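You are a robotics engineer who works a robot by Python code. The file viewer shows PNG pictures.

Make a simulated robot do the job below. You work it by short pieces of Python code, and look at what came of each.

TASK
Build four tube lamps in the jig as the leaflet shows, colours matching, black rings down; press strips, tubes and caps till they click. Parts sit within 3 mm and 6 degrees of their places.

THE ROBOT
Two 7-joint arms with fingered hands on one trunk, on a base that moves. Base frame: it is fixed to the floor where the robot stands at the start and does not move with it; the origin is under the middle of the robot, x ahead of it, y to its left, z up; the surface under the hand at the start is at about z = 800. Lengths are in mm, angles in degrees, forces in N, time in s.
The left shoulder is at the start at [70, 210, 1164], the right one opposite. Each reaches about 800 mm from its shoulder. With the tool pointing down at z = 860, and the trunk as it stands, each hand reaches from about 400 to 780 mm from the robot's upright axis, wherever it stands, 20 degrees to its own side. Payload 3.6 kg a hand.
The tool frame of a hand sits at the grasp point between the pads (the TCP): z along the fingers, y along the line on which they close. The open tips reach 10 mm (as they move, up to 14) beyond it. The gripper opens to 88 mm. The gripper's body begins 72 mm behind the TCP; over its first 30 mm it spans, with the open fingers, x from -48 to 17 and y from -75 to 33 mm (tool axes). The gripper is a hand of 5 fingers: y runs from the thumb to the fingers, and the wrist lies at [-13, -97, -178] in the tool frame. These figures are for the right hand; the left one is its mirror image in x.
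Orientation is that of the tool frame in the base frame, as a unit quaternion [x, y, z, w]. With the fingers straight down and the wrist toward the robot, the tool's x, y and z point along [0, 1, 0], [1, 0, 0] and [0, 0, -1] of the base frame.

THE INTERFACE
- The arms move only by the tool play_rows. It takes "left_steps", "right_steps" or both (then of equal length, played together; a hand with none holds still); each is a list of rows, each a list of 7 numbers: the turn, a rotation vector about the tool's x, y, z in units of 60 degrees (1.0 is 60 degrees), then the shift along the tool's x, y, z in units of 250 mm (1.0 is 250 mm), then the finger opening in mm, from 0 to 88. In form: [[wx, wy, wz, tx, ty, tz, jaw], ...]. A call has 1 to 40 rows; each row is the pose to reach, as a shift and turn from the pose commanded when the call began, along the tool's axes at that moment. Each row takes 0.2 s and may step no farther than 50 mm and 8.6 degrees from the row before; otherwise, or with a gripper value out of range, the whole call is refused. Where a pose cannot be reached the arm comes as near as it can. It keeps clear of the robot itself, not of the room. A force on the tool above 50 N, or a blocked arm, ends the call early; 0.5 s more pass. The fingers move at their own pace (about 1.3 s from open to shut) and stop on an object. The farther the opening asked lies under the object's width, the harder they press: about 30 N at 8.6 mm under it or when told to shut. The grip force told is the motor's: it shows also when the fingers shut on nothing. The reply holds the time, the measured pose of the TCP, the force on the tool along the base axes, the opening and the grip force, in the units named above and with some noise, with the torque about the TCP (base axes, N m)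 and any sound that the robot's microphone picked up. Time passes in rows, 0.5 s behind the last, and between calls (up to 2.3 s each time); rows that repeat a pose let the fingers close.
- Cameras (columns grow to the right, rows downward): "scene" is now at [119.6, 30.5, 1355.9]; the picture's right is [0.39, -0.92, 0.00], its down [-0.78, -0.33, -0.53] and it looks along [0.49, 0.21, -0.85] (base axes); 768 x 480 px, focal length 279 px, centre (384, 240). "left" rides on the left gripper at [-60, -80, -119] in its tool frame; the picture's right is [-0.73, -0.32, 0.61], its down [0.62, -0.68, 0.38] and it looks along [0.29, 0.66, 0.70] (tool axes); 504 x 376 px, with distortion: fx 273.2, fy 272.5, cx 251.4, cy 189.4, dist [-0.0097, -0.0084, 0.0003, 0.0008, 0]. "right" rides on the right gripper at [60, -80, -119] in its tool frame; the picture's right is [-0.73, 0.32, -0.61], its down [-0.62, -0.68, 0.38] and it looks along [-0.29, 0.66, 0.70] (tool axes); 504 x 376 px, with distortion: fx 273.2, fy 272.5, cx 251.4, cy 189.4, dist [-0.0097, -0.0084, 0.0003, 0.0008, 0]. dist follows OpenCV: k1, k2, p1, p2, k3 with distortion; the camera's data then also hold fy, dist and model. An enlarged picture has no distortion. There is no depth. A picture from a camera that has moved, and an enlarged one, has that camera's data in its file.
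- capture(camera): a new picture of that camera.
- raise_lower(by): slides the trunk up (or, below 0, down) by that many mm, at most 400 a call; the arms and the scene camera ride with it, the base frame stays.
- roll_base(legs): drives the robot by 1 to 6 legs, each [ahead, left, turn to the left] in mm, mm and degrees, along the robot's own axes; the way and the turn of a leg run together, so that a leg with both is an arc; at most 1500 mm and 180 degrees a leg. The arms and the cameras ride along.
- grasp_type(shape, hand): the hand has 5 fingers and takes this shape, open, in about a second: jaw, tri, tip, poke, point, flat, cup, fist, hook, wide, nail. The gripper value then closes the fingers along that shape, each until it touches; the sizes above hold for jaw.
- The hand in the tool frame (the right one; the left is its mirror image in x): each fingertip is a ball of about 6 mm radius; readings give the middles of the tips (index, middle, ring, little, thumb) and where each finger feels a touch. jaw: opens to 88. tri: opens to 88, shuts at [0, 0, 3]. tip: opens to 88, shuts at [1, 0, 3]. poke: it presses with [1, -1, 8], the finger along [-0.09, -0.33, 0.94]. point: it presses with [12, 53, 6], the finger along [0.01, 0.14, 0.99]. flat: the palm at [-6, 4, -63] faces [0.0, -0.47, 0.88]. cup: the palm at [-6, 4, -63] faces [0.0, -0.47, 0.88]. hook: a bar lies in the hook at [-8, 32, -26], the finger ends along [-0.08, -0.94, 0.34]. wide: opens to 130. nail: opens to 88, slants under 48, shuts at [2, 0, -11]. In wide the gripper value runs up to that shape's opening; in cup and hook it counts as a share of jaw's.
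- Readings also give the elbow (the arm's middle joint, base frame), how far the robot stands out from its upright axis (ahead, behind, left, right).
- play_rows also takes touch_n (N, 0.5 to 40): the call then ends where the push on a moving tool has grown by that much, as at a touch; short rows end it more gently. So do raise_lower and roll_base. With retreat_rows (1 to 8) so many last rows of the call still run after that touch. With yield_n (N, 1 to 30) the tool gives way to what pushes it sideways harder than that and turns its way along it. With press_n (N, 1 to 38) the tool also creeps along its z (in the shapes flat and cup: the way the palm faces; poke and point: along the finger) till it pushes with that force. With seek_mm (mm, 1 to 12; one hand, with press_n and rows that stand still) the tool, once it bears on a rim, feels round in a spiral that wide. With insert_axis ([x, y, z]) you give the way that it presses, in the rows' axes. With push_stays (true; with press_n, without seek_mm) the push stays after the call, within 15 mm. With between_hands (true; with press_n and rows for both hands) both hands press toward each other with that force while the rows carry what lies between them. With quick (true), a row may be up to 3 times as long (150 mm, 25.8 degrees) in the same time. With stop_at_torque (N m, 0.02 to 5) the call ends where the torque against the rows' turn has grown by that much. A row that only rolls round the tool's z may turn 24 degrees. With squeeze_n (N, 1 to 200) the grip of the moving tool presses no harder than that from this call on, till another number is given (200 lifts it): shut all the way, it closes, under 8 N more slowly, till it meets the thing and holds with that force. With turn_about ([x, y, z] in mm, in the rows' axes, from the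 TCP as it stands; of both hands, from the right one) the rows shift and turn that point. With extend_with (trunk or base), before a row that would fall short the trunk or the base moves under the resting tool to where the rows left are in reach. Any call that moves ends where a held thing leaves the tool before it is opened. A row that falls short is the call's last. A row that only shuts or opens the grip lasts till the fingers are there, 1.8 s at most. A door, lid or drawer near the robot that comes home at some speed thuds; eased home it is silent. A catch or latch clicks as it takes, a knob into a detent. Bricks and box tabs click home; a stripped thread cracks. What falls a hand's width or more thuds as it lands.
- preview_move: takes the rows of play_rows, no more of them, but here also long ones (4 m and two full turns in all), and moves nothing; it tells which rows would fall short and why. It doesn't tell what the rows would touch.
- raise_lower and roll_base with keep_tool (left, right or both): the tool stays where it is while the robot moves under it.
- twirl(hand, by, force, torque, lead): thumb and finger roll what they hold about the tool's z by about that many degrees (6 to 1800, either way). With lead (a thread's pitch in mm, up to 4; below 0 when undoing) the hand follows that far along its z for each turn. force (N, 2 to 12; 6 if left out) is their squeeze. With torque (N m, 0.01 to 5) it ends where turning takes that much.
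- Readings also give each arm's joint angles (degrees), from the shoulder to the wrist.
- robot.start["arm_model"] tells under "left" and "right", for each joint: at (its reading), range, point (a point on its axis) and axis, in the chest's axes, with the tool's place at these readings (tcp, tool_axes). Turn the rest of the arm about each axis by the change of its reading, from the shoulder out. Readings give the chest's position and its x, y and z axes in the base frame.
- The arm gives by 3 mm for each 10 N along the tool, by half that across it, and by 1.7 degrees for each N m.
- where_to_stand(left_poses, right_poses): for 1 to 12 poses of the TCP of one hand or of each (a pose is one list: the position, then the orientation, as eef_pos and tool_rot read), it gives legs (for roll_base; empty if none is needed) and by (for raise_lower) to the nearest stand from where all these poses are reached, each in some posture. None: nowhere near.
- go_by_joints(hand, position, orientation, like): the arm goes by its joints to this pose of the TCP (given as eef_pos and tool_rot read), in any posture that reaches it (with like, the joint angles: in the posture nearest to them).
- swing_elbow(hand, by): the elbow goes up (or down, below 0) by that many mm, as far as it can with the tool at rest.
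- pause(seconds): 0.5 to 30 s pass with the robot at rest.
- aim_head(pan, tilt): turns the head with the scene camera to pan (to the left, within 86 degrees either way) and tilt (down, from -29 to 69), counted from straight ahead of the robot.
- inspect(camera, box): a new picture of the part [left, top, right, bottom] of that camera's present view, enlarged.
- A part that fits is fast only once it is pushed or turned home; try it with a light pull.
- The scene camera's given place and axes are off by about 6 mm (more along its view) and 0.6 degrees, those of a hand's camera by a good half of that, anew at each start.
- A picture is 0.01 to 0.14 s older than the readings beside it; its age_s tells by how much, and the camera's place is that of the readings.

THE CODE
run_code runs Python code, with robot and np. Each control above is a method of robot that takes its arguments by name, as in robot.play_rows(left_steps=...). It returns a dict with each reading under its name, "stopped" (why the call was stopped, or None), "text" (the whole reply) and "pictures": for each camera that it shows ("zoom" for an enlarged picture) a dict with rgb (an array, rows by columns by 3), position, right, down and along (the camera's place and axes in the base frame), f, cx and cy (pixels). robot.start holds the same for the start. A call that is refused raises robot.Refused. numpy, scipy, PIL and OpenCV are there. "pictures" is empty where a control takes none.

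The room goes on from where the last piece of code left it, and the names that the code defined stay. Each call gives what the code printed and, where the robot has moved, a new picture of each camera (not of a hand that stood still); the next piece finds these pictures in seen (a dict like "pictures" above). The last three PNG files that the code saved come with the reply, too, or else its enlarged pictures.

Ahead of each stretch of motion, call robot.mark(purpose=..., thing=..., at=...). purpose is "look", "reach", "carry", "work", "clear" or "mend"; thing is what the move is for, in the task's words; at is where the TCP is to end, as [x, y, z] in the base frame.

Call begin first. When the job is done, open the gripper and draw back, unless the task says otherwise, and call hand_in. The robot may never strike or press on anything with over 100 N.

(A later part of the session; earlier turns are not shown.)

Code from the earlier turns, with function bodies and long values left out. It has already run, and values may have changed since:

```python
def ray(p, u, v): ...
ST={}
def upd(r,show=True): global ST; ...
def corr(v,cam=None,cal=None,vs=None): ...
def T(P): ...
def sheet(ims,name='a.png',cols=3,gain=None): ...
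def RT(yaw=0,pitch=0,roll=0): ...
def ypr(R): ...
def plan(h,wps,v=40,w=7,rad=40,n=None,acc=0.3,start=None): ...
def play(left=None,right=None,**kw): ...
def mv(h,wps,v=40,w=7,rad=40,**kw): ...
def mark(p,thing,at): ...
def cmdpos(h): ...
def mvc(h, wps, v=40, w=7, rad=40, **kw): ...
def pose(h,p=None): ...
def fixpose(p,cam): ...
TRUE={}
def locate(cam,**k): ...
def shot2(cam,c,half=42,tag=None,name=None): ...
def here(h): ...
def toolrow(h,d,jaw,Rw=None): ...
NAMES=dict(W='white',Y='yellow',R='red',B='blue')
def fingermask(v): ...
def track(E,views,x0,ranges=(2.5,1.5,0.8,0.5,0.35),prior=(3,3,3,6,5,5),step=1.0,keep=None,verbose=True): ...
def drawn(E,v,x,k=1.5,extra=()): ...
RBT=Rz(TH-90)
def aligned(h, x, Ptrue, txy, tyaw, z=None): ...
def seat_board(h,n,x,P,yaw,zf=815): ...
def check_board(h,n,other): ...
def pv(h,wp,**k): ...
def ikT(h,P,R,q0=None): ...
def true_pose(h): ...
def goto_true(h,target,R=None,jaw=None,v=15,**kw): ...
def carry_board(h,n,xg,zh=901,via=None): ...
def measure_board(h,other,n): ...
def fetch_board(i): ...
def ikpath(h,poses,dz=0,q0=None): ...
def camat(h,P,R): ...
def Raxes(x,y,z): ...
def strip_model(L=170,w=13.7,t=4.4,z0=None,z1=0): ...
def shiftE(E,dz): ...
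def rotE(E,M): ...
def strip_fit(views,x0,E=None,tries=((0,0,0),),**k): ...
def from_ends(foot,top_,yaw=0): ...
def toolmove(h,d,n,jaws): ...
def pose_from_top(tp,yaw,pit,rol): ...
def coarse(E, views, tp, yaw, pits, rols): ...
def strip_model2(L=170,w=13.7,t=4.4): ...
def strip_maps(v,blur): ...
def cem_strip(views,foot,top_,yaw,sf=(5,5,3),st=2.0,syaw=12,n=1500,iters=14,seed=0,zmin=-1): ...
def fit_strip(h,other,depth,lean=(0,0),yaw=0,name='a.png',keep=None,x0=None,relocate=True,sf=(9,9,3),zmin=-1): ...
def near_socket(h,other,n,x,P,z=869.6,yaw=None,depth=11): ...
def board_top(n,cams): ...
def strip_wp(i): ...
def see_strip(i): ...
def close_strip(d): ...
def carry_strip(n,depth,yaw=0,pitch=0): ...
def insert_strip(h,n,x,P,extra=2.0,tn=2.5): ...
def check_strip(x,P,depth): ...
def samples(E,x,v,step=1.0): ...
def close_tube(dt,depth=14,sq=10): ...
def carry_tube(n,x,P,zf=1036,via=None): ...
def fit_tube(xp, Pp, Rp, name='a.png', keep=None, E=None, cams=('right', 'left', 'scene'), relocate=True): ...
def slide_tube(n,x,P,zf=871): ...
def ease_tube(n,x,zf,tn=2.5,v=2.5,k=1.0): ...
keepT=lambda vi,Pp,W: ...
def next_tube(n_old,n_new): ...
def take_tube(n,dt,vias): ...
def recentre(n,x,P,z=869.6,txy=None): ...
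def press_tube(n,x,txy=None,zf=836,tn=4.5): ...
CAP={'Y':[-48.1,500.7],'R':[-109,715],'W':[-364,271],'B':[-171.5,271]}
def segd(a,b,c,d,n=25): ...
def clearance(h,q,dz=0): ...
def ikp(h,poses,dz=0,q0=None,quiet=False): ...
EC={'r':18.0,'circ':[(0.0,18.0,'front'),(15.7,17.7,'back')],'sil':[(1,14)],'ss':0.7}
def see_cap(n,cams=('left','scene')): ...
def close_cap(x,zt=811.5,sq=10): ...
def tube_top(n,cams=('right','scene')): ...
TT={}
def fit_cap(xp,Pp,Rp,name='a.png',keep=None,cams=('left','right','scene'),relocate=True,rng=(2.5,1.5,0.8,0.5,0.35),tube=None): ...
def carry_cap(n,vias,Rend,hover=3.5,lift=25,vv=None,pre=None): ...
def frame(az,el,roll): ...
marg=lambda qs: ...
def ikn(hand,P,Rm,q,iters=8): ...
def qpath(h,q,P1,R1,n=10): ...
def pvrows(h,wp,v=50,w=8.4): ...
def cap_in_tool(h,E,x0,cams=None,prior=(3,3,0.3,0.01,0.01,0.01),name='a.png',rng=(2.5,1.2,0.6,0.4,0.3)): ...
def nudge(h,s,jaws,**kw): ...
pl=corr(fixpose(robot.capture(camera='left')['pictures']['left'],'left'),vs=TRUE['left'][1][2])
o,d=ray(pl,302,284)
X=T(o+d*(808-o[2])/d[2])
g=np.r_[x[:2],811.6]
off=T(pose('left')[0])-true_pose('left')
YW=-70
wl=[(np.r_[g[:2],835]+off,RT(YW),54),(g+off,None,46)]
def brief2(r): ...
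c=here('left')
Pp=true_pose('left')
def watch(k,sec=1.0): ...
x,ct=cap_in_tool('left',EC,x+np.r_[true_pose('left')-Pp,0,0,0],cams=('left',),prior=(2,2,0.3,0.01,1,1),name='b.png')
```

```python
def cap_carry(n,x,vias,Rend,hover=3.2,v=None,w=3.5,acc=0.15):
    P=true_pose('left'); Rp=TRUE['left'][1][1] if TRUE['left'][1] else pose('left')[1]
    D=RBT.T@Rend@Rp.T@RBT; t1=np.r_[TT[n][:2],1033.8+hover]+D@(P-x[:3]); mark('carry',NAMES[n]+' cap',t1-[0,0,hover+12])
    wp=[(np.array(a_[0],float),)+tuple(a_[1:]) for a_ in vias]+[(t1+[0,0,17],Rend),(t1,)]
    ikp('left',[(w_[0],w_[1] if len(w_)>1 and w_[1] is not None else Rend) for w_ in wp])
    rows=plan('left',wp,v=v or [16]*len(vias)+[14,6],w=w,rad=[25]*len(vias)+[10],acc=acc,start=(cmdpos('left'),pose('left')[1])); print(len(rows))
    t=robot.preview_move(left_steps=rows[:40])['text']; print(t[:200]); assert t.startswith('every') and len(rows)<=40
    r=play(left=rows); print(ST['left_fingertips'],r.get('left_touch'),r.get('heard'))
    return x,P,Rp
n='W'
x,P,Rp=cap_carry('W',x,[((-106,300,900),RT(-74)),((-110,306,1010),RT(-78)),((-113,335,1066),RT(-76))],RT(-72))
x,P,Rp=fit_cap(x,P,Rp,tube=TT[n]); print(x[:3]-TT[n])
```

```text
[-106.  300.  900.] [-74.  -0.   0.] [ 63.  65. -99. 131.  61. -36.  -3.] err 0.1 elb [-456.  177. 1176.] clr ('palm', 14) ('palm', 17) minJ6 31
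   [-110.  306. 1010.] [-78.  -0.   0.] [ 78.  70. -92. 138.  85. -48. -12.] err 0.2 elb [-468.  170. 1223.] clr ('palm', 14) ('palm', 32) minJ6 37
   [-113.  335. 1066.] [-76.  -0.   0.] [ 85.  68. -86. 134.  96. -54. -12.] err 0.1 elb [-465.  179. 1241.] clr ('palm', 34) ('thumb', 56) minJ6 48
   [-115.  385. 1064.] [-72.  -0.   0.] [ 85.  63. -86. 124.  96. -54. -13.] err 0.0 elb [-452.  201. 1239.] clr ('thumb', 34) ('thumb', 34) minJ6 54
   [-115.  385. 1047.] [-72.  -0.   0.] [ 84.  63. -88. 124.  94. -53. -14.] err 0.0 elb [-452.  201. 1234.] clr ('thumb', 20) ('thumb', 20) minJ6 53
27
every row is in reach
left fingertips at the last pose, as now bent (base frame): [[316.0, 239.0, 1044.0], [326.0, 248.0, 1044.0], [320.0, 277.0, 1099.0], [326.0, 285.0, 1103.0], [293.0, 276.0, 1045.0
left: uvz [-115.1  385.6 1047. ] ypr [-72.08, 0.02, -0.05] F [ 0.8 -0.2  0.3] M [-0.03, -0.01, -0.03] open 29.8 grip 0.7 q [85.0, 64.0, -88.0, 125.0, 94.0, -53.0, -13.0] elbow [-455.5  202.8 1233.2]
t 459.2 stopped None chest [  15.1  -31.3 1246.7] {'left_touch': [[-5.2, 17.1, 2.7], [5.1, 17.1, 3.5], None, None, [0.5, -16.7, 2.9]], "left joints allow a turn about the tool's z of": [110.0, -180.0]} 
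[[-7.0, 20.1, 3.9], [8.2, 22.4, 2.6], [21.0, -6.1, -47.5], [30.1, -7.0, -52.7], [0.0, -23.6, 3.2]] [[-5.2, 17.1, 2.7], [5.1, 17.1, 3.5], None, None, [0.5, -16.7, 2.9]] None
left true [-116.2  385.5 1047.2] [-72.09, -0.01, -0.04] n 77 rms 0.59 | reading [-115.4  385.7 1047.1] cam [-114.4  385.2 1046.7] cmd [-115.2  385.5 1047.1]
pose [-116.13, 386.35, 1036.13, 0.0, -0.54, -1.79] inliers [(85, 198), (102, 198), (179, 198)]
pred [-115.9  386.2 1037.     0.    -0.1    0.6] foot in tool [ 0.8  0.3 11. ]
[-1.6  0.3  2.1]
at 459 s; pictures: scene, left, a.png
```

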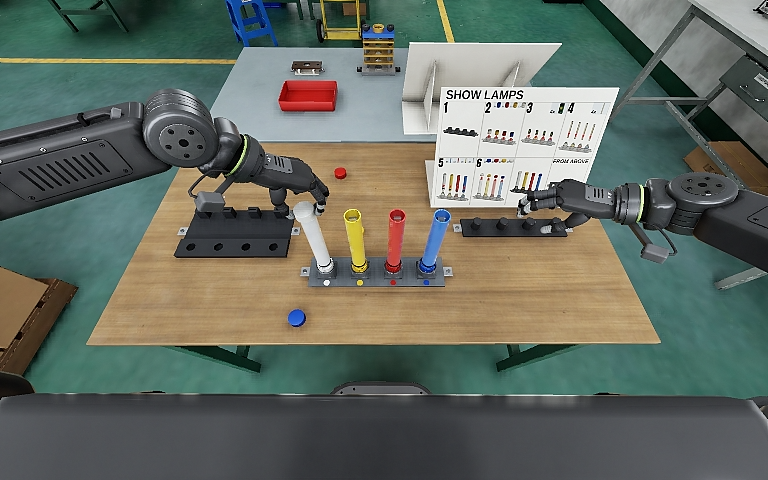

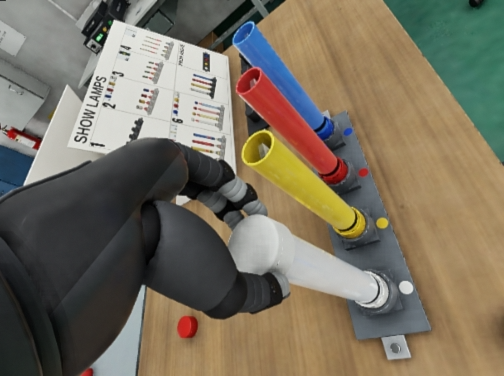

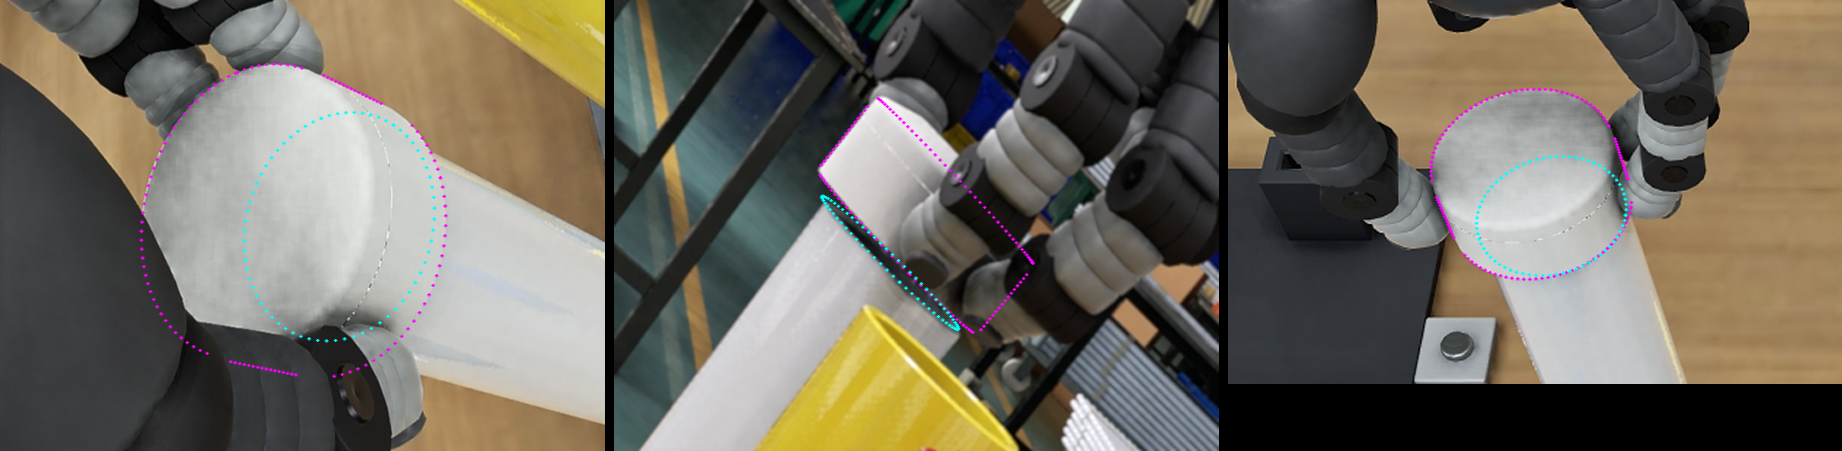

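```python
def seat_cap(n,x,P,tn=5,depth=14.5,lev=0.7):
    xl=x.copy(); xl[4:]*=lev
    t1,R1=aligned('left',xl,P,TT[n][:2],0,z=min(x[2],1035.5)); print(t1-T(pose('left')[0]),ypr(R1))
    mark('work',NAMES[n]+' cap',t1-[0,0,13])
    r=mv('left',[(t1,R1),(t1-[0,0,depth+1.5],)],v=[1.0,2.0],w=1,rad=0.3,touch_n=tn)
    print(r.get('heard'),ST['left_fingertips'],r.get('left_touch')); return r
r=seat_cap(n,x,P)
x,P,Rp=fit_cap(np.r_[x[:3],0,0,0],P,Rp,tube=TT[n],rng=(4,2.5,1.5,0.8,0.5,0.35)); print(x[:3]-TT[n])
```

```text
[ 1.6 -0.5 -0.7] [-72.1   0.    1.3]
left: uvz [-113.1  385.7 1031.9] ypr [-72.1, 0.34, 0.99] F [-0.2  0.3  2.5] M [-0.0, -0.03, -0.04] open 29.7 grip 0.3 q [84.0, 63.0, -91.0, 125.0, 90.0, -50.0, -12.0] elbow [-454.1  202.5 1228.8]
t 462.2 stopped None chest [  15.1  -32.  1247.5] {'left_touch': [[-4.7, 17.8, 3.6], [5.4, 16.7, 3.6], None, None, [0.5, -17.9, 3.4]], "left joints allow a turn about the tool's z of": [160.0, -170.0]} 
None [[-7.0, 20.1, 3.9], [8.2, 22.4, 2.6], [21.0, -6.1, -47.5], [30.1, -7.0, -52.7], [0.0, -23.6, 3.2]] [[-4.7, 17.8, 3.6], [5.4, 16.7, 3.6], None, None, [0.5, -17.9, 3.4]]
left true [-113.7  384.5 1031.3] [-72.09, 0.3, 0.96] n 65 rms 0.64 | reading [-113.4  386.  1031.9] cam [-112.1  384.8 1032. ] cmd [-113.7  384.7 1030.1]
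pose [-113.94, 385.74, 1023.17, 0.0, 0.19, 0.4] inliers [(89, 197), (86, 198), (175, 198)]
pred [-113.7  385.5 1020.3    0.     0.     1. ] foot in tool [1.1 0.2 8.2]
[  0.6  -0.3 -10.8]
at 462 s; pictures: scene, left, a.png
```

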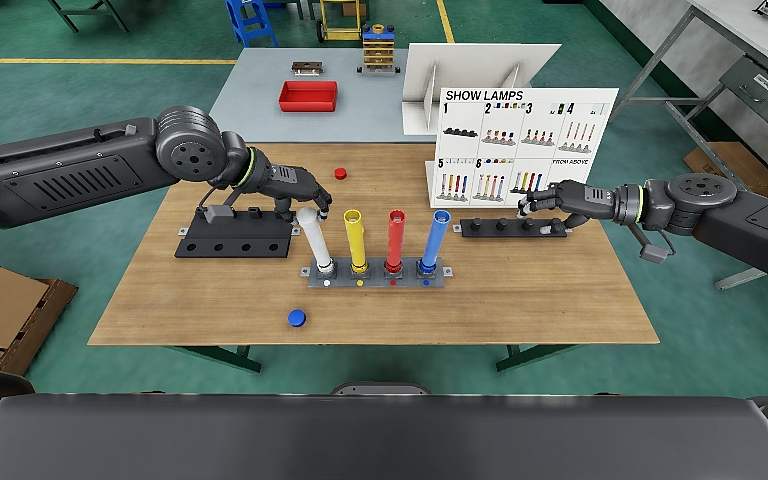

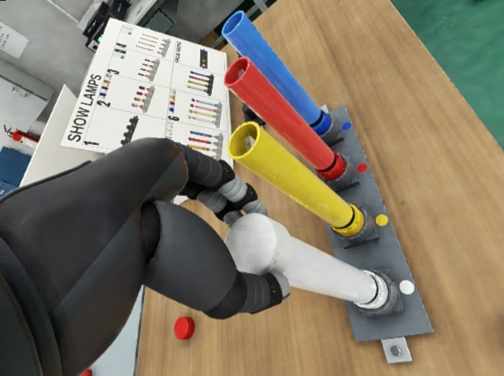

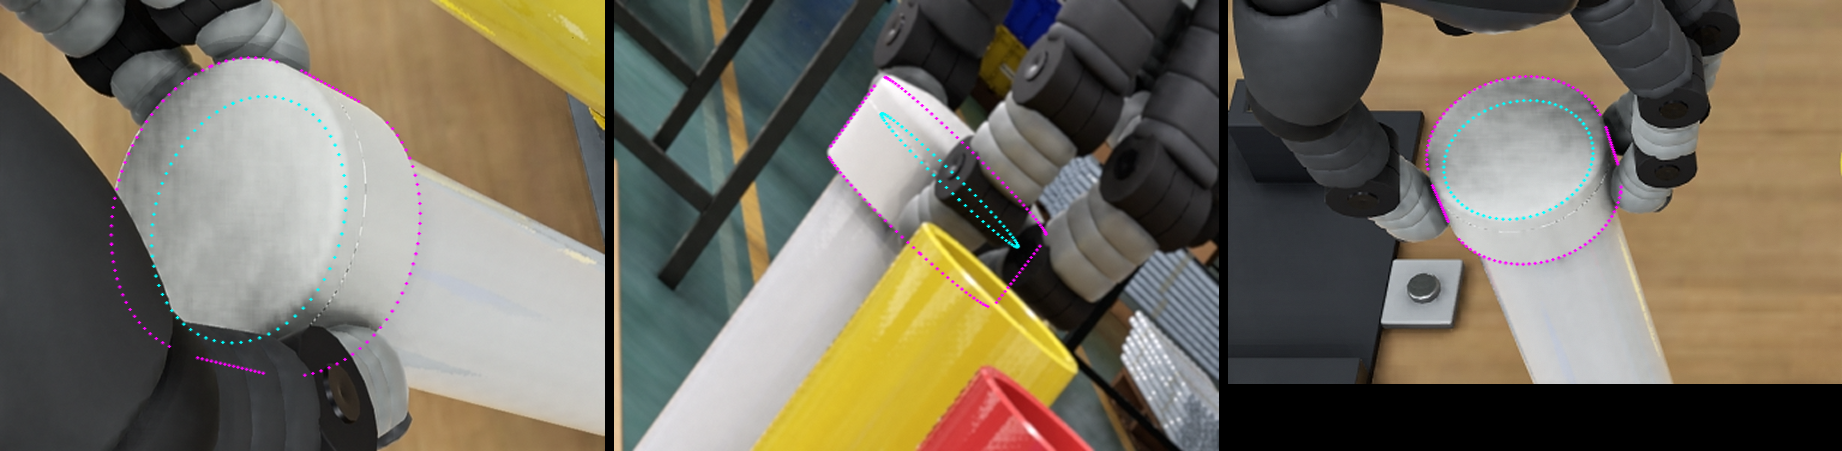

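```python
def finish_cap(sq=9,dz=5,tn=7):
    play(left=[[0,0,0,0,0,0,0.]],squeeze_n=sq)
    r=play(left=[toolrow('left',[0,0,-dz*k/5],0) for k in range(1,6)],touch_n=tn); print(r.get('heard'),ST['left_fingertips'],r.get('left_touch')); return r
r=finish_cap()
xk=x.copy(); locate('left'); x,P,Rp=fit_cap(xk,true_pose('left'),TRUE['left'][1][1],tube=TT[n]); print(x[:3]-TT[n])
```

```text
left: uvz [-113.   385.4 1031.6] ypr [-72.11, 0.33, 0.98] F [-0.1  0.1  1.8] M [-0.03, -0.04, -0.03] open 29.1 grip 9.3 q [84.0, 63.0, -91.0, 125.0, 90.0, -50.0, -12.0] elbow [-454.1  202.5 1228.8]
t 463.2 stopped None chest [  15.1  -31.8 1247.4] {'left_mean force': [0.2, 0.23, 1.87], 'left_touch': [[-6.0, 16.9, 3.2], [5.6, 18.2, 3.1], None, None, [0.7, -16.9, 3.2]], 'right_mean force': [0.05, -0.02, 0.01], "left joints allow a turn about the tool's z of": [160.0, -170.0]} 
left: uvz [-113.8  385.  1028.9] ypr [-72.06, 0.29, 1.02] F [-0.3  0.3  3.7] M [-0.04, 0.02, 0.02] open 28.8 grip 8.7 q [84.0, 63.0, -91.0, 125.0, 90.0, -50.0, -12.0] elbow [-454.1  202.5 1228.8]
t 465.0 stopped stopped in row 5 (left hand): the force on the tool changed by as much as was asked; the commanded pose now lies on the row's line, as far along as the tool got chest [  15.1  -31.8 1247.4] {'left_touch': [[-6.2, 16.6, 2.5], [6.0, 17.4, 3.3], None, None, [0.1, -17.5, 3.5]], "left joints allow a turn about the tool's z of": [160.0, -170.0], 'stopped in row 5 (left hand)': "the force on the tool changed by as much as was asked; the commanded pose now lies on the row's line, as far along as the tool got"} 
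None [[-7.3, 20.3, 3.0], [8.2, 22.0, 2.7], [21.4, -4.8, -54.7], [30.4, -5.2, -59.3], [0.2, -20.9, 2.7]] [[-6.2, 16.6, 2.5], [6.0, 17.4, 3.3], None, None, [0.1, -17.5, 3.5]]
left true [-113.9  384.5 1030.7] [-72.11, 0.33, 1.0] n 73 rms 0.68 | reading [-113.6  384.9 1028.8] cam [-114.2  385.3 1029.3] cmd [-113.7  384.1 1029.1]
left true [-113.9  384.5 1030.6] [-72.11, 0.33, 1.0] n 68 rms 0.63 | reading [-113.6  384.9 1028.8] cam [-114.2  385.3 1029.3] cmd [-113.7  384.1 1029.1]
pose [-113.28, 385.83, 1023.1, 0.0, -0.15, 0.14] inliers [(96, 198), (86, 198), (163, 198)]
pred [-113.9  385.7 1023.2    0.     0.2    0.4] foot in tool [1.  0.9 7.6]
[  1.3  -0.2 -10.9]
at 465 s; pictures: scene, a.png
```

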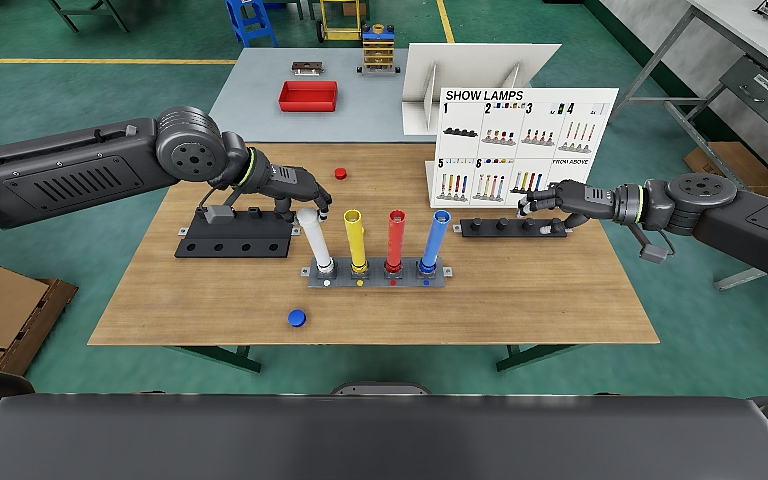

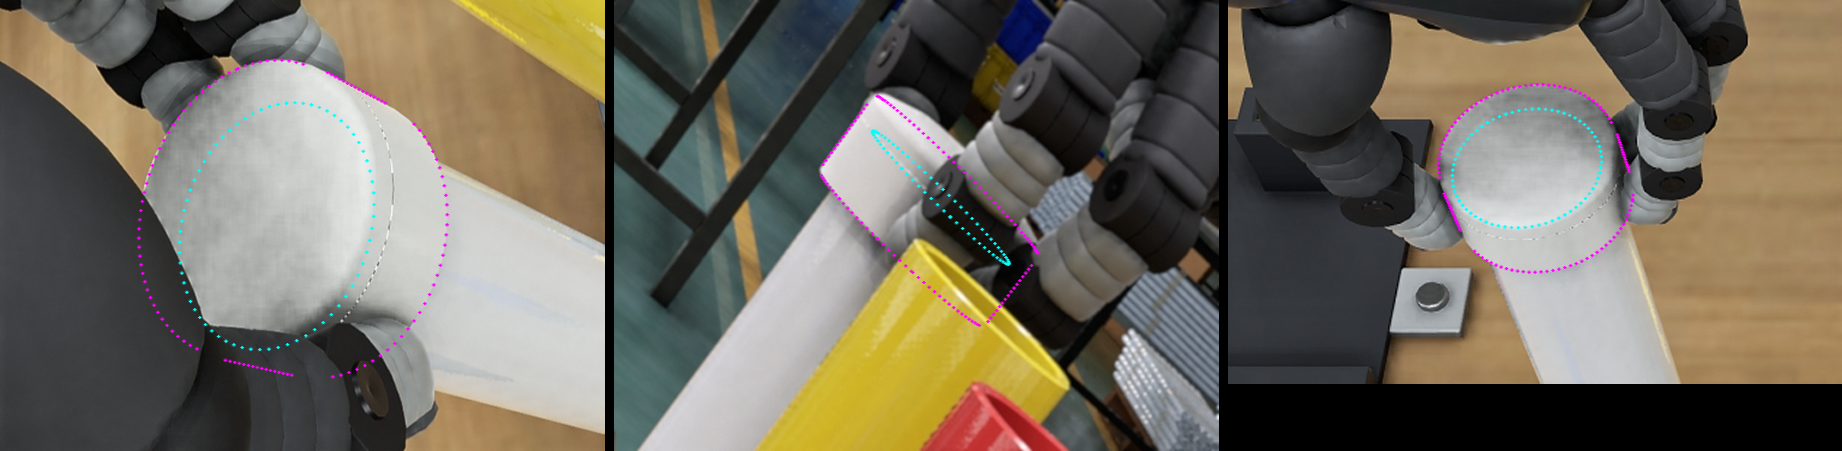

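```python
def top_press(n,ztop,tn=18):
    c=here('left'); off=c-true_pose('left'); R=pose('left')[1]
    cen=np.r_[TT[n][:2],0]-T(R@[0,1.5,0])+off; zc=ztop+9
    mark('work',NAMES[n]+' cap',[cen[0],cen[1],zc])
    d=np.r_[cen[:2]-c[:2],0]; up=zc+6-c[2]+off[2]
    rows=[toolrow('left',[0,0,0],38),toolrow('left',[0,0,0],45),toolrow('left',[0,0,up*0.25],45),toolrow('left',d*0.5+[0,0,up*0.7],45),toolrow('left',d+[0,0,up],45),toolrow('left',d+[0,0,up],42),toolrow('left',d+[0,0,up],0)]
    play(left=rows,squeeze_n=14); print(ST['left_fingertips'])
    r=play(left=[toolrow('left',[0,0,-s],0) for s in (2,4,5.3,6.5,7.7,8.9,10,11,12,13,14,15,16,17,18)],touch_n=tn); print(r.get('heard'),ST['left_fingertips'],r.get('left_touch')); return r
r=top_press(n,1041.3)
locate('left'); x,P,Rp=fit_cap(np.r_[TT[n][:2],1022.5,0,0,0],true_pose('left'),TRUE['left'][1][1],tube=TT[n],relocate=True); print(x[:3]-TT[n])
```

```text
left: uvz [-115.9  386.4 1055. ] ypr [-72.04, 0.28, 1.0] F [-0.1  0.   0.4] M [-0.01, -0.01, -0.03] open 0.0 grip 13.7 q [86.0, 64.0, -88.0, 125.0, 94.0, -53.0, -13.0] elbow [-451.6  200.6 1234.8]
t 469.9 stopped None chest [  15.   -31.6 1247.4] {'left_mean force': [-0.01, 0.06, 0.01], 'right_mean force': [0.12, -0.17, 0.06], "left joints allow a turn about the tool's z of": [110.0, -180.0]} 
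[[-7.1, 1.1, 2.1], [7.6, 2.4, 2.4], [20.0, -6.0, -47.9], [30.9, -6.4, -52.8], [-0.5, -3.0, 1.7]]
left: uvz [-114.9  388.1 1050.1] ypr [-72.02, 0.28, 1.15] F [0.4 0.2 1.9] M [0.01, -0.02, 0.0] open 0.0 grip 13.4 q [85.0, 64.0, -88.0, 125.0, 93.0, -52.0, -13.0] elbow [-455.4  201.6 1235.3]
t 473.0 stopped stopped in row 12 (left hand): the force on the tool changed by as much as was asked; the commanded pose now lies on the row's line, as far along as the tool got chest [  15.1  -31.8 1247.2] {"left joints allow a turn about the tool's z of": [120.0, -180.0], 'heard': 'snap', 'stopped in row 12 (left hand)': "the force on the tool changed by as much as was asked; the commanded pose now lies on the row's line, as far along as the tool got"} 
snap [[-6.7, -0.5, 3.5], [9.7, -1.2, 1.9], [21.1, -3.9, -54.5], [30.5, -4.4, -59.9], [0.6, 3.2, 0.2]] None
left true [-115.8  386.6 1050.7] [-72.04, 0.22, 1.15] n 88 rms 0.63 | reading [-115.1  388.1 1049.8] cam [-114.4  388.2 1050.8] cmd [-116.5  386.3 1049.6]
left true [-115.8  386.6 1050.7] [-72.04, 0.21, 1.14] n 96 rms 0.61 | reading [-115.1  388.1 1049.8] cam [-114.4  388.2 1050.8] cmd [-116.5  386.3 1049.6]
pose [-115.48, 388.83, 1022.8, 0.0, 1.64, 1.15] inliers [(68, 198), (100, 198), (73, 198)]
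pred [-114.6  386.1 1022.5    0.    -0.    -0. ] foot in tool [ 1.5  0.9 27.9]
[ -0.9   2.8 -11.2]
at 473 s; pictures: scene, left, a.png
```

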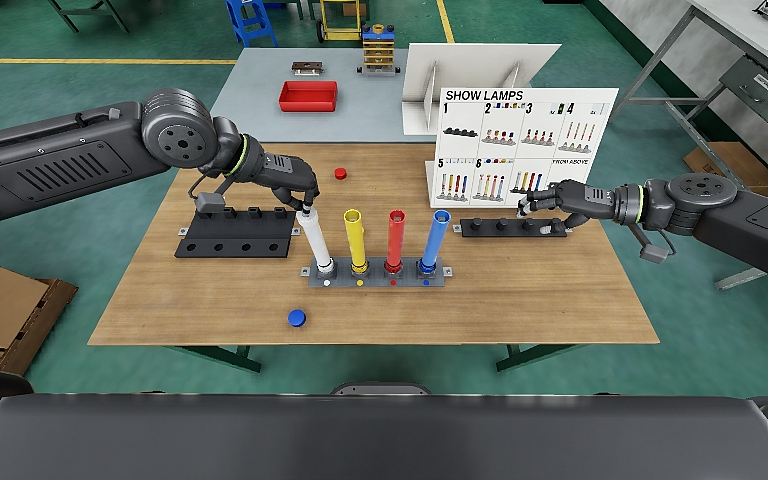

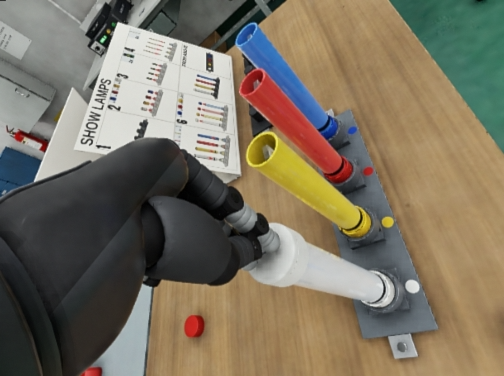

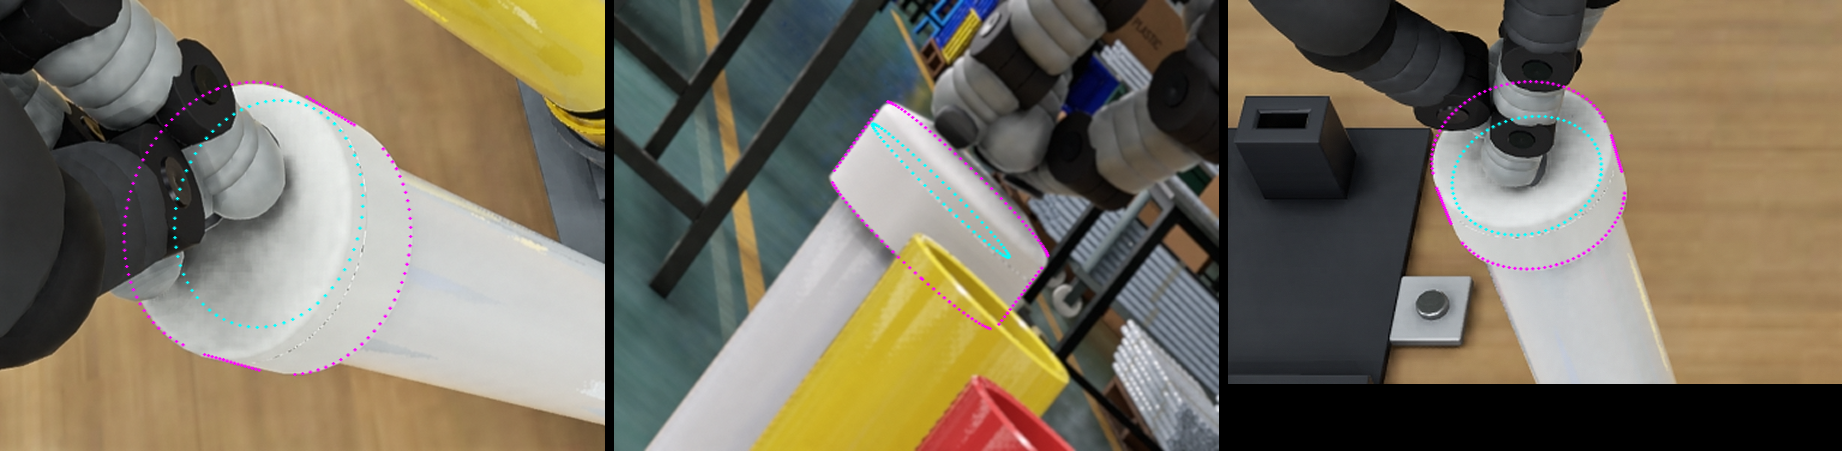

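```python
n='B'; c=here('left'); g=np.r_[CAP[n],812.0]; YB=-72; mark('reach','blue cap',g)
wl=[(c+[0,0,22],None,4),((-172,310,1055),RT(-82),30),((*g[:2],900),RT(YB),50),((*g[:2],835),None,50),(g,None,46)]
ikp('left',[(w_[0],w_[1] if w_[1] is not None else RT(YB)) for w_ in wl])
rows=plan('left',wl,v=[9,22,26,16,6],w=4,rad=[10,40,30,8],acc=0.2,start=(cmdpos('left'),pose('left')[1])); print(len(rows))
t=robot.preview_move(left_steps=rows)['text']; print(t[:200]); assert t.startswith('every')
play(left=rows)
locate('left'); locate('right',verbose=False)
x,ct=cap_in_tool('left',EC,np.r_[CAP[n],800,0,0,0],cams=('left','right'),prior=(3,3,0.01,0.01,0.01,0.01))
vs=[shot2('scene',np.r_[TT['W'][:2],1030],20),shot2('right',np.r_[TT['W'][:2],1030],18)]
xw=track(EC,vs,np.r_[TT['W'][:2],1022.5,0,0,0],ranges=(3,1.5,0.8,0.5,0.35),step=0.7,prior=(2,2,2,0.01,1,1)); sheet([drawn(EC,v,xw,k=1) for v in vs],'b.png',cols=2)
```

```text
[-117.  386. 1072.] [-72.  -0.   0.] [ 87.  64. -87. 124.  98. -55. -13.] err 0.0 elb [-453.  202. 1242.] clr ('thumb', 24) ('thumb', 41) minJ6 52
   [-172  310 1055] [-82.  -0.   0.] [ 84.  81. -87. 135. 107. -56. -33.] err 0.1 elb [-490.  117. 1242.] clr ('thumb', 43) ('palm', 83) minJ6 55
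   [-172.  270.  900.] [-72.  -0.   0.] [  64.   80. -103.  135.   68.  -31.  -17.] err 0.0 elb [-489.  110. 1207.] clr ('palm', 57) ('palm', 71) minJ6 31
   [-172.  270.  835.] [-72.  -0.   0.] [  57.   73. -106.  125.   60.  -23.  -15.] err 0.1 elb [-478.  132. 1178.] clr ('palm', 71) ('palm', 71) minJ6 23
   [-172.  270.  812.] [-72.  -0.   0.] [  54.   71. -107.  121.   58.  -20.  -14.] err 0.0 elb [-472.  139. 1167.] clr ('palm', 71) ('palm', 71) minJ6 20
23
every row is in reach
left fingertips at the last pose, as now bent (base frame): [[173.0, 262.0, 808.0], [185.0, 274.0, 810.0], [192.0, 282.0, 867.0], [200.0, 289.0, 872.0], [182.0, 264.0, 811.0]]
left: uvz [-172.3  270.7  812.6] ypr [-72.0, -0.17, 0.03] F [ 0.4  0.5 -1.2] M [-0.01, -0.02, 0.02] open 46.4 grip 0.0 q [51.0, 70.0, -104.0, 121.0, 57.0, -21.0, -14.0] elbow [-473.4  135.5 1166.5]
t 478.1 stopped None chest [  15.3  -32.7 1250.7] {"left joints allow a turn about the tool's z of": [0.0, 0.0]} 
left true [-172.6  269.5  812.8] [-71.99, -0.16, -0.03] n 18 rms 0.55 | reading [-172.8  270.7  812.3] cam [-171.1  270.4  813.5] cmd [-172.4  270.1  811.4]
pose [-172.22, 269.95, 800.23, 0.0, 0.0, -0.0] inliers [(170, 198), (155, 198)]
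centre in tool [0.3 0.5 4.5] tips [[-7.1, 28.8, 2.6], [7.4, 29.6, 3.3], [0.1, -30.4, 2.1]]
pose [-114.86, 386.82, 1021.97, 0.0, 0.07, 0.05] inliers [(184, 198), (75, 198)]
at 478 s; pictures: scene, left, a.png, b.png
```

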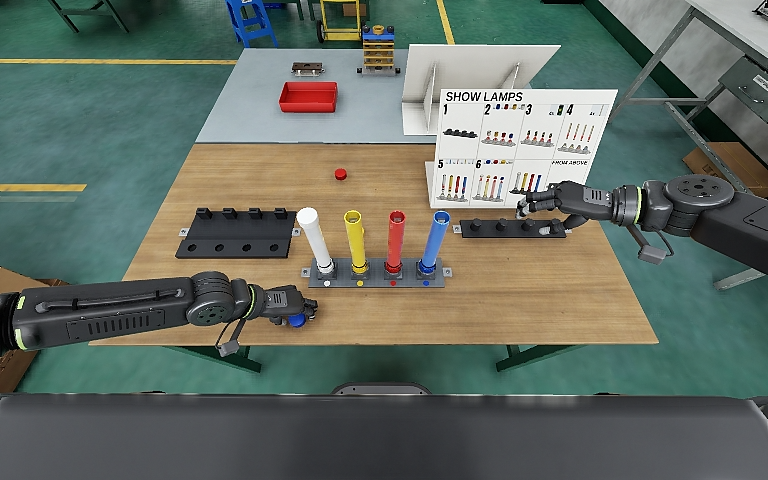

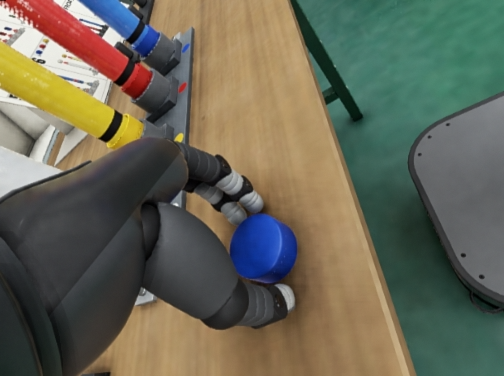

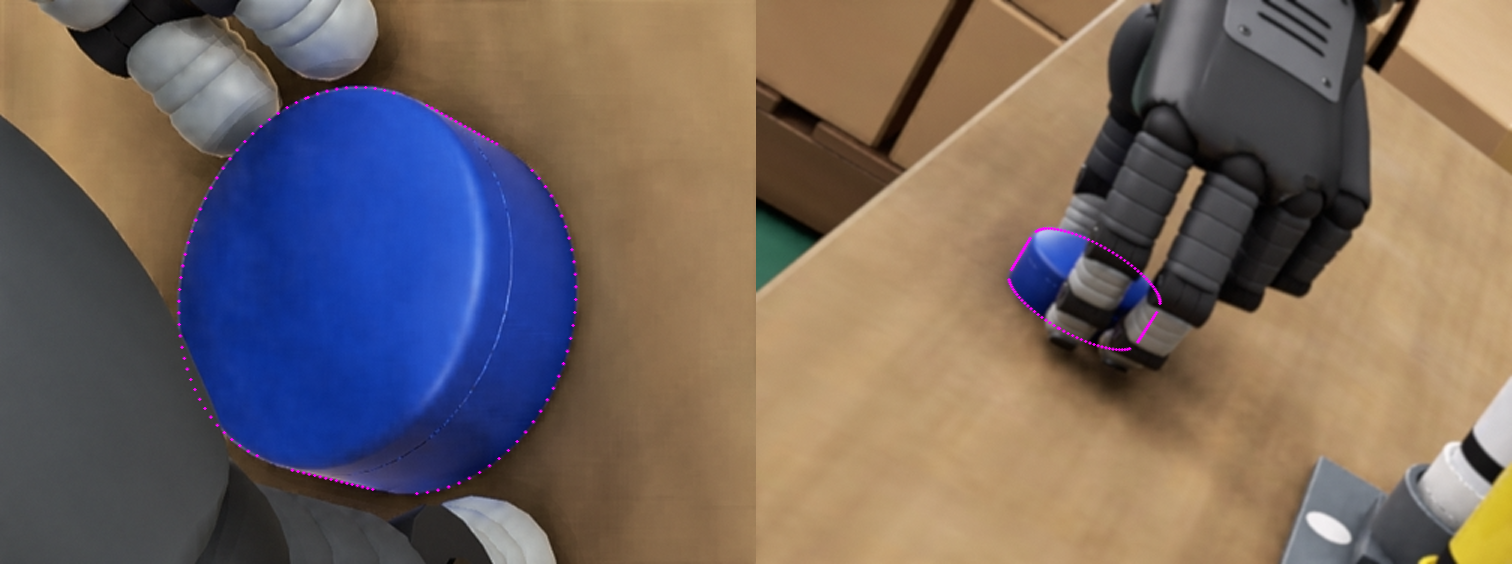

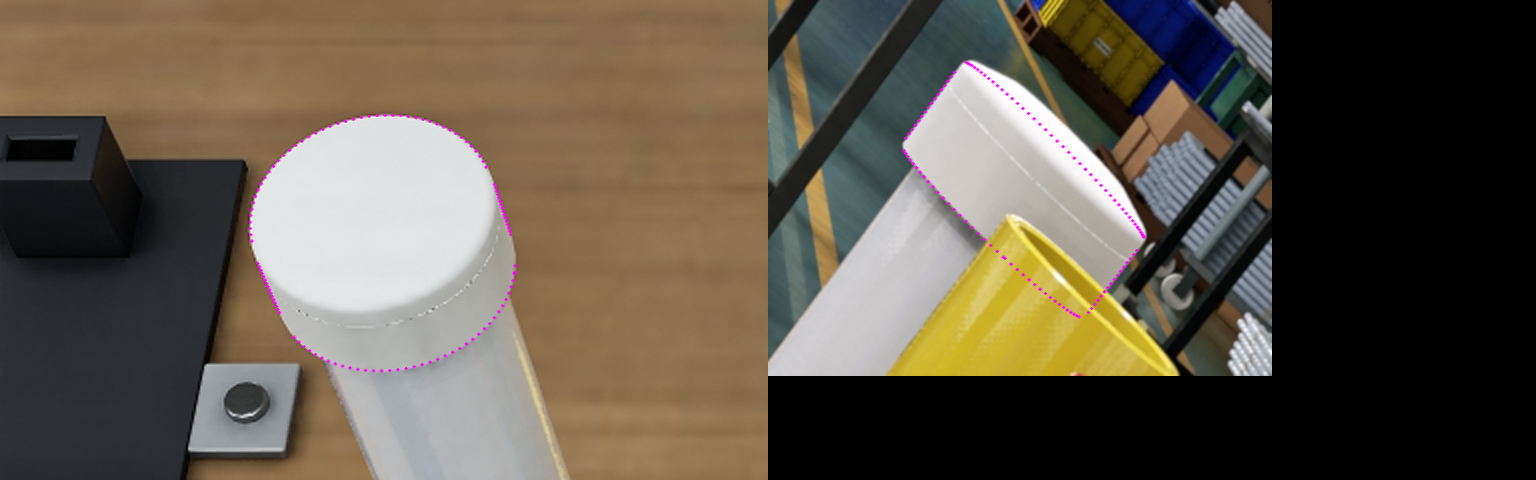

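```python
def grab_cap(x,ct,ask=29.5,cams=('left','right')):
    s=[ct[0]*0.8,ct[1]-0.3,ct[2]-3.3]; nudge('left',s,[43,40,40,ask],squeeze_n=7); print(ST['left_fingertips'],ST.get('left_touch'))
    assert sum(t is not None for t in ST['left_touch'])==3
    locate('left'); return cap_in_tool('left',EC,x,cams=cams,prior=(2,2,0.1,0.01,0.5,0.5),name='b.png')
x,ct=grab_cap(x,ct); x[3:]=0; assert abs(ct[0])<1.3
c=here('left')
x,P,Rp=cap_carry('B',x,[(c+[0,0,22],),((-150,290,900),RT(-78)),((-120,305,1000),RT(-85)),((-70,337,1070),RT(-80)),((60,372,1069),RT(-64))],RT(-58),v=[8,20,22,24,28,18,6],w=4)
x,P,Rp=fit_cap(x,P,Rp,tube=TT[n]); print(x[:3]-TT[n])
```

```text
left: uvz [-171.4  270.2  811. ] ypr [-72.01, -0.14, 0.07] F [-1.   0.9  0.1] M [0.01, 0.01, 0.02] open 29.8 grip 4.6 q [51.0, 70.0, -104.0, 121.0, 57.0, -21.0, -14.0] elbow [-472.2  138.4 1165.1]
t 480.2 stopped None chest [  15.3  -32.8 1250.7] {'left_mean force': [-0.17, -0.24, -0.28], 'left_touch': [[-5.2, 17.4, 3.6], [6.9, 17.8, 3.1], None, None, [1.0, -17.6, 2.5]], 'right_mean force': [0.11, 0.11, 0.02], "left joints allow a turn about the tool's z of": [0.0, 0.0]} 
[[-8.7, 21.3, 4.0], [7.8, 22.3, 2.6], [20.3, -6.1, -51.1], [29.7, -6.9, -57.0], [0.1, -21.6, 3.1]] [[-5.2, 17.4, 3.6], [6.9, 17.8, 3.1], None, None, [1.0, -17.6, 2.5]]
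left true [-172.1  270.3  811. ] [-72.01, -0.18, 0.01] n 14 rms 0.52 | reading [-171.4  270.2  811.1] cam [-171.6  269.9  810.7] cmd [-172.5  270.5  809.9]
pose [-171.09, 270.59, 800.39, 0.0, -0.63, -0.84] inliers [(110, 198), (154, 198)]
centre in tool [0.1 1.  2.7] tips [[-8.7, 21.3, 4.0], [7.8, 22.3, 2.6], [0.1, -21.6, 3.1]]
   [-173.  270.  832.] [-58.  -0.   0.] [ 40.  74. -92. 127.  34. -26.  16.] err 0.1 elb [-479.  111. 1165.] clr ('palm', 73) ('palm', 76) minJ6 21
   [-150.  290.  900.] [-78.  -0.   0.] [ 60.  73. -96. 130.  75. -35. -24.] err 0.2 elb [-477.  139. 1191.] clr ('palm', 40) ('palm', 40) minJ6 26
   [-120.  305. 1000.] [-85.  -0.   0.] [ 73.  70. -88. 135.  91. -50. -25.] err 0.2 elb [-470.  165. 1214.] clr ('palm', 22) ('palm', 27) minJ6 36
   [ -70.  337. 1070.] [-80.  -0.   0.] [ 83.  59. -82. 132.  93. -57.  -8.] err 0.1 elb [-438.  222. 1232.] clr ('palm', 28) ('thumb', 48) minJ6 50
   [  60.  372. 1069.] [-64.  -0.   0.] [ 85.  31. -86. 121.  69. -61.  31.] err 0.2 elb [-324.  315. 1229.] clr ('thumb', 37) ('thumb', 37) minJ6 56
   [ 124.  385. 1065.] [-58.  -0.   0.] [ 85.  18. -87. 112.  63. -64.  41.] err 0.0 elb [-257.  337. 1227.] clr ('thumb', 31) ('thumb', 35) minJ6 61
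   [ 124.  385. 1048.] [-58.  -0.   0.] [ 83.  18. -88. 112.  61. -63.  41.] err 0.0 elb [-257.  336. 1218.] clr ('thumb', 22) ('thumb', 22) minJ6 63
30
every row is in reach
left fingertips at the last pose, as now bent (base frame): [[415.0, 21.0, 1044.0], [425.0, 33.0, 1045.0], [410.0, 60.0, 1099.0], [414.0, 68.0, 1105.0], [385.0, 52.0, 1045.0]]
left: uvz [ 125.   385.7 1049. ] ypr [-57.98, 0.21, 0.01] F [-0.2  0.7  0. ] M [-0.0, -0.01, -0.05] open 29.0 grip 1.7 q [88.0, 18.0, -92.0, 113.0, 62.0, -60.0, 45.0] elbow [-255.5  340.5 1241.8]
t 487.7 stopped None chest [  17.5  -32.5 1247.7] {'left_touch': [[-6.0, 15.6, 3.2], [7.7, 17.3, 2.5], None, None, [1.6, -16.8, 3.6]], "left joints allow a turn about the tool's z of": [110.0, -90.0]} 
[[-7.4, 21.5, 4.1], [8.1, 21.9, 3.0], [20.5, -5.2, -49.8], [31.6, -5.8, -54.6], [-0.7, -22.4, 3.1]] [[-6.0, 15.6, 3.2], [7.7, 17.3, 2.5], None, None, [1.6, -16.8, 3.6]] None
left true [ 124.4  384.9 1049.7] [-57.94, 0.2, -0.02] n 80 rms 0.69 | reading [ 124.9  385.6 1048.9] cam [ 125.4  386.1 1049.2] cmd [ 124.6  385.  1048.2]
pose [124.05, 385.92, 1038.8, -0.0, 1.95, 0.52] inliers [(118, 197), (78, 198), (86, 198)]
pred [ 125.4  385.4 1039.     0.    -0.3    0.2] foot in tool [ 1.   0.2 10.8]
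[-1.   0.4  4.9]
at 488 s; pictures: scene, left, b.png, a.png
```

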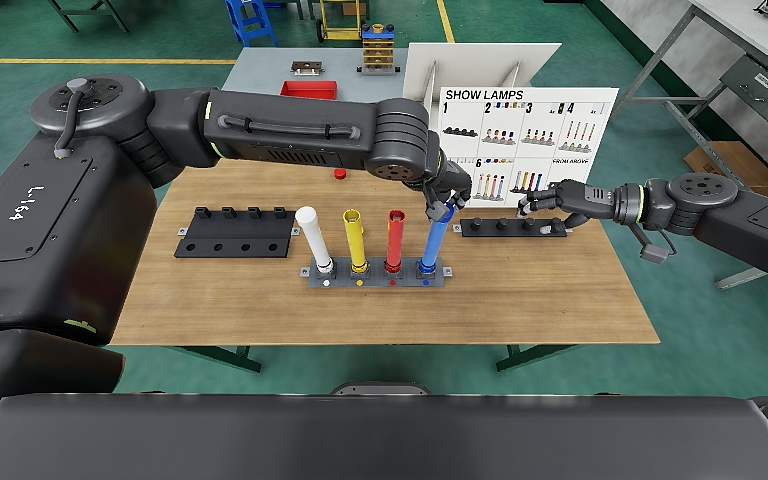

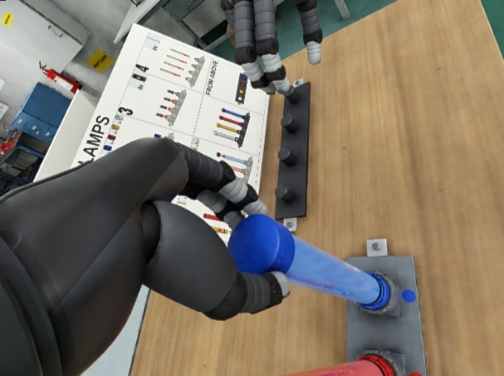

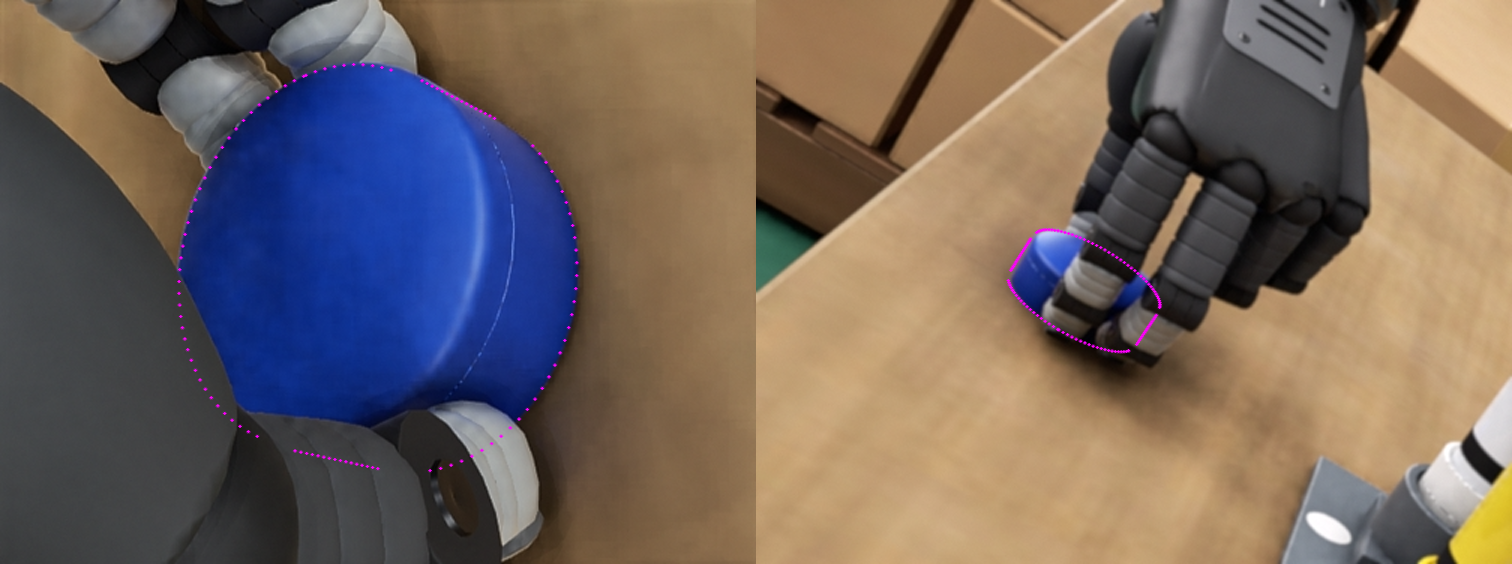

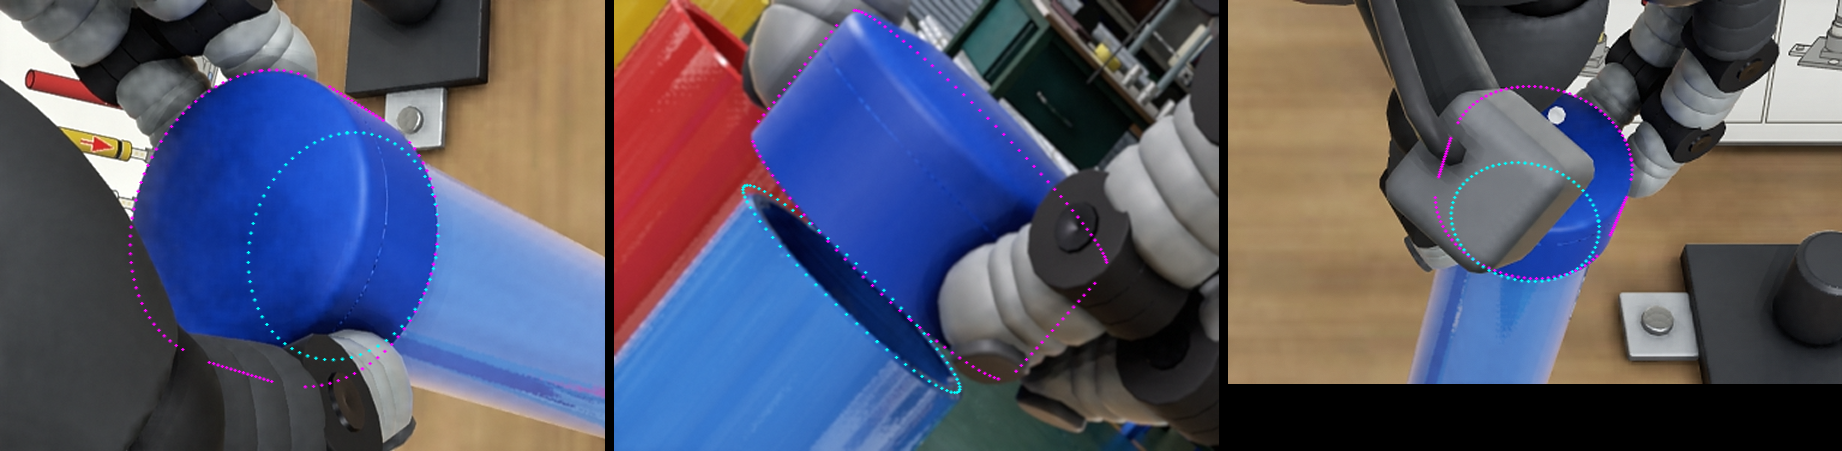

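```python
r=seat_cap(n,x,P,tn=4,depth=12)
x,P,Rp=fit_cap(np.r_[x[:3],0,0,0],P,Rp,tube=TT[n],rng=(4,2.5,1.5,0.8,0.5,0.35)); print(x[:3]-TT[n])
```

```text
[ 0.7 -0.4 -3.3] [-58.    1.2  -1. ]
left: uvz [ 125.   384.6 1033. ] ypr [-57.94, 0.89, -0.87] F [ 0.7 -0.5  2.4] M [0.01, 0.01, 0.04] open 28.5 grip 5.7 q [86.0, 18.0, -94.0, 112.0, 60.0, -57.0, 45.0] elbow [-262.4  340.7 1228.7]
t 491.2 stopped stopped in row 13 (left hand): the force on the tool changed by as much as was asked; the commanded pose now lies on the row's line, as far along as the tool got chest [  17.2  -30.9 1250. ] {'left_touch': [[-5.7, 16.1, 3.4], [7.6, 17.4, 3.0], None, None, [1.4, -17.1, 3.0]], "left joints allow a turn about the tool's z of": [110.0, -100.0], 'stopped in row 13 (left hand)': "the force on the tool changed by as much as was asked; the commanded pose now lies on the row's line, as far along as the tool got"} 
None [[-6.9, 19.6, 4.1], [7.8, 21.2, 2.8], [21.2, -4.2, -53.8], [30.8, -5.3, -58.6], [-0.4, -20.7, 2.7]] [[-5.7, 16.1, 3.4], [7.6, 17.4, 3.0], None, None, [1.4, -17.1, 3.0]]
left true [ 124.6  384.8 1033.3] [-57.93, 0.76, -0.95] n 73 rms 0.68 | reading [ 124.8  384.6 1032.9] cam [ 125.4  384.5 1033.5] cmd [ 125.4  384.5 1032.2]
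pose [123.83, 385.77, 1024.53, 0.0, 3.98, 1.1] inliers [(87, 198), (91, 198), (72, 198)]
pred [ 124.4  385.7 1022.4    0.    -1.    -0.5] foot in tool [ 1.4 -0.2  8.8]
[-1.2  0.3 -9.4]
at 491 s; pictures: scene, left, a.png
```

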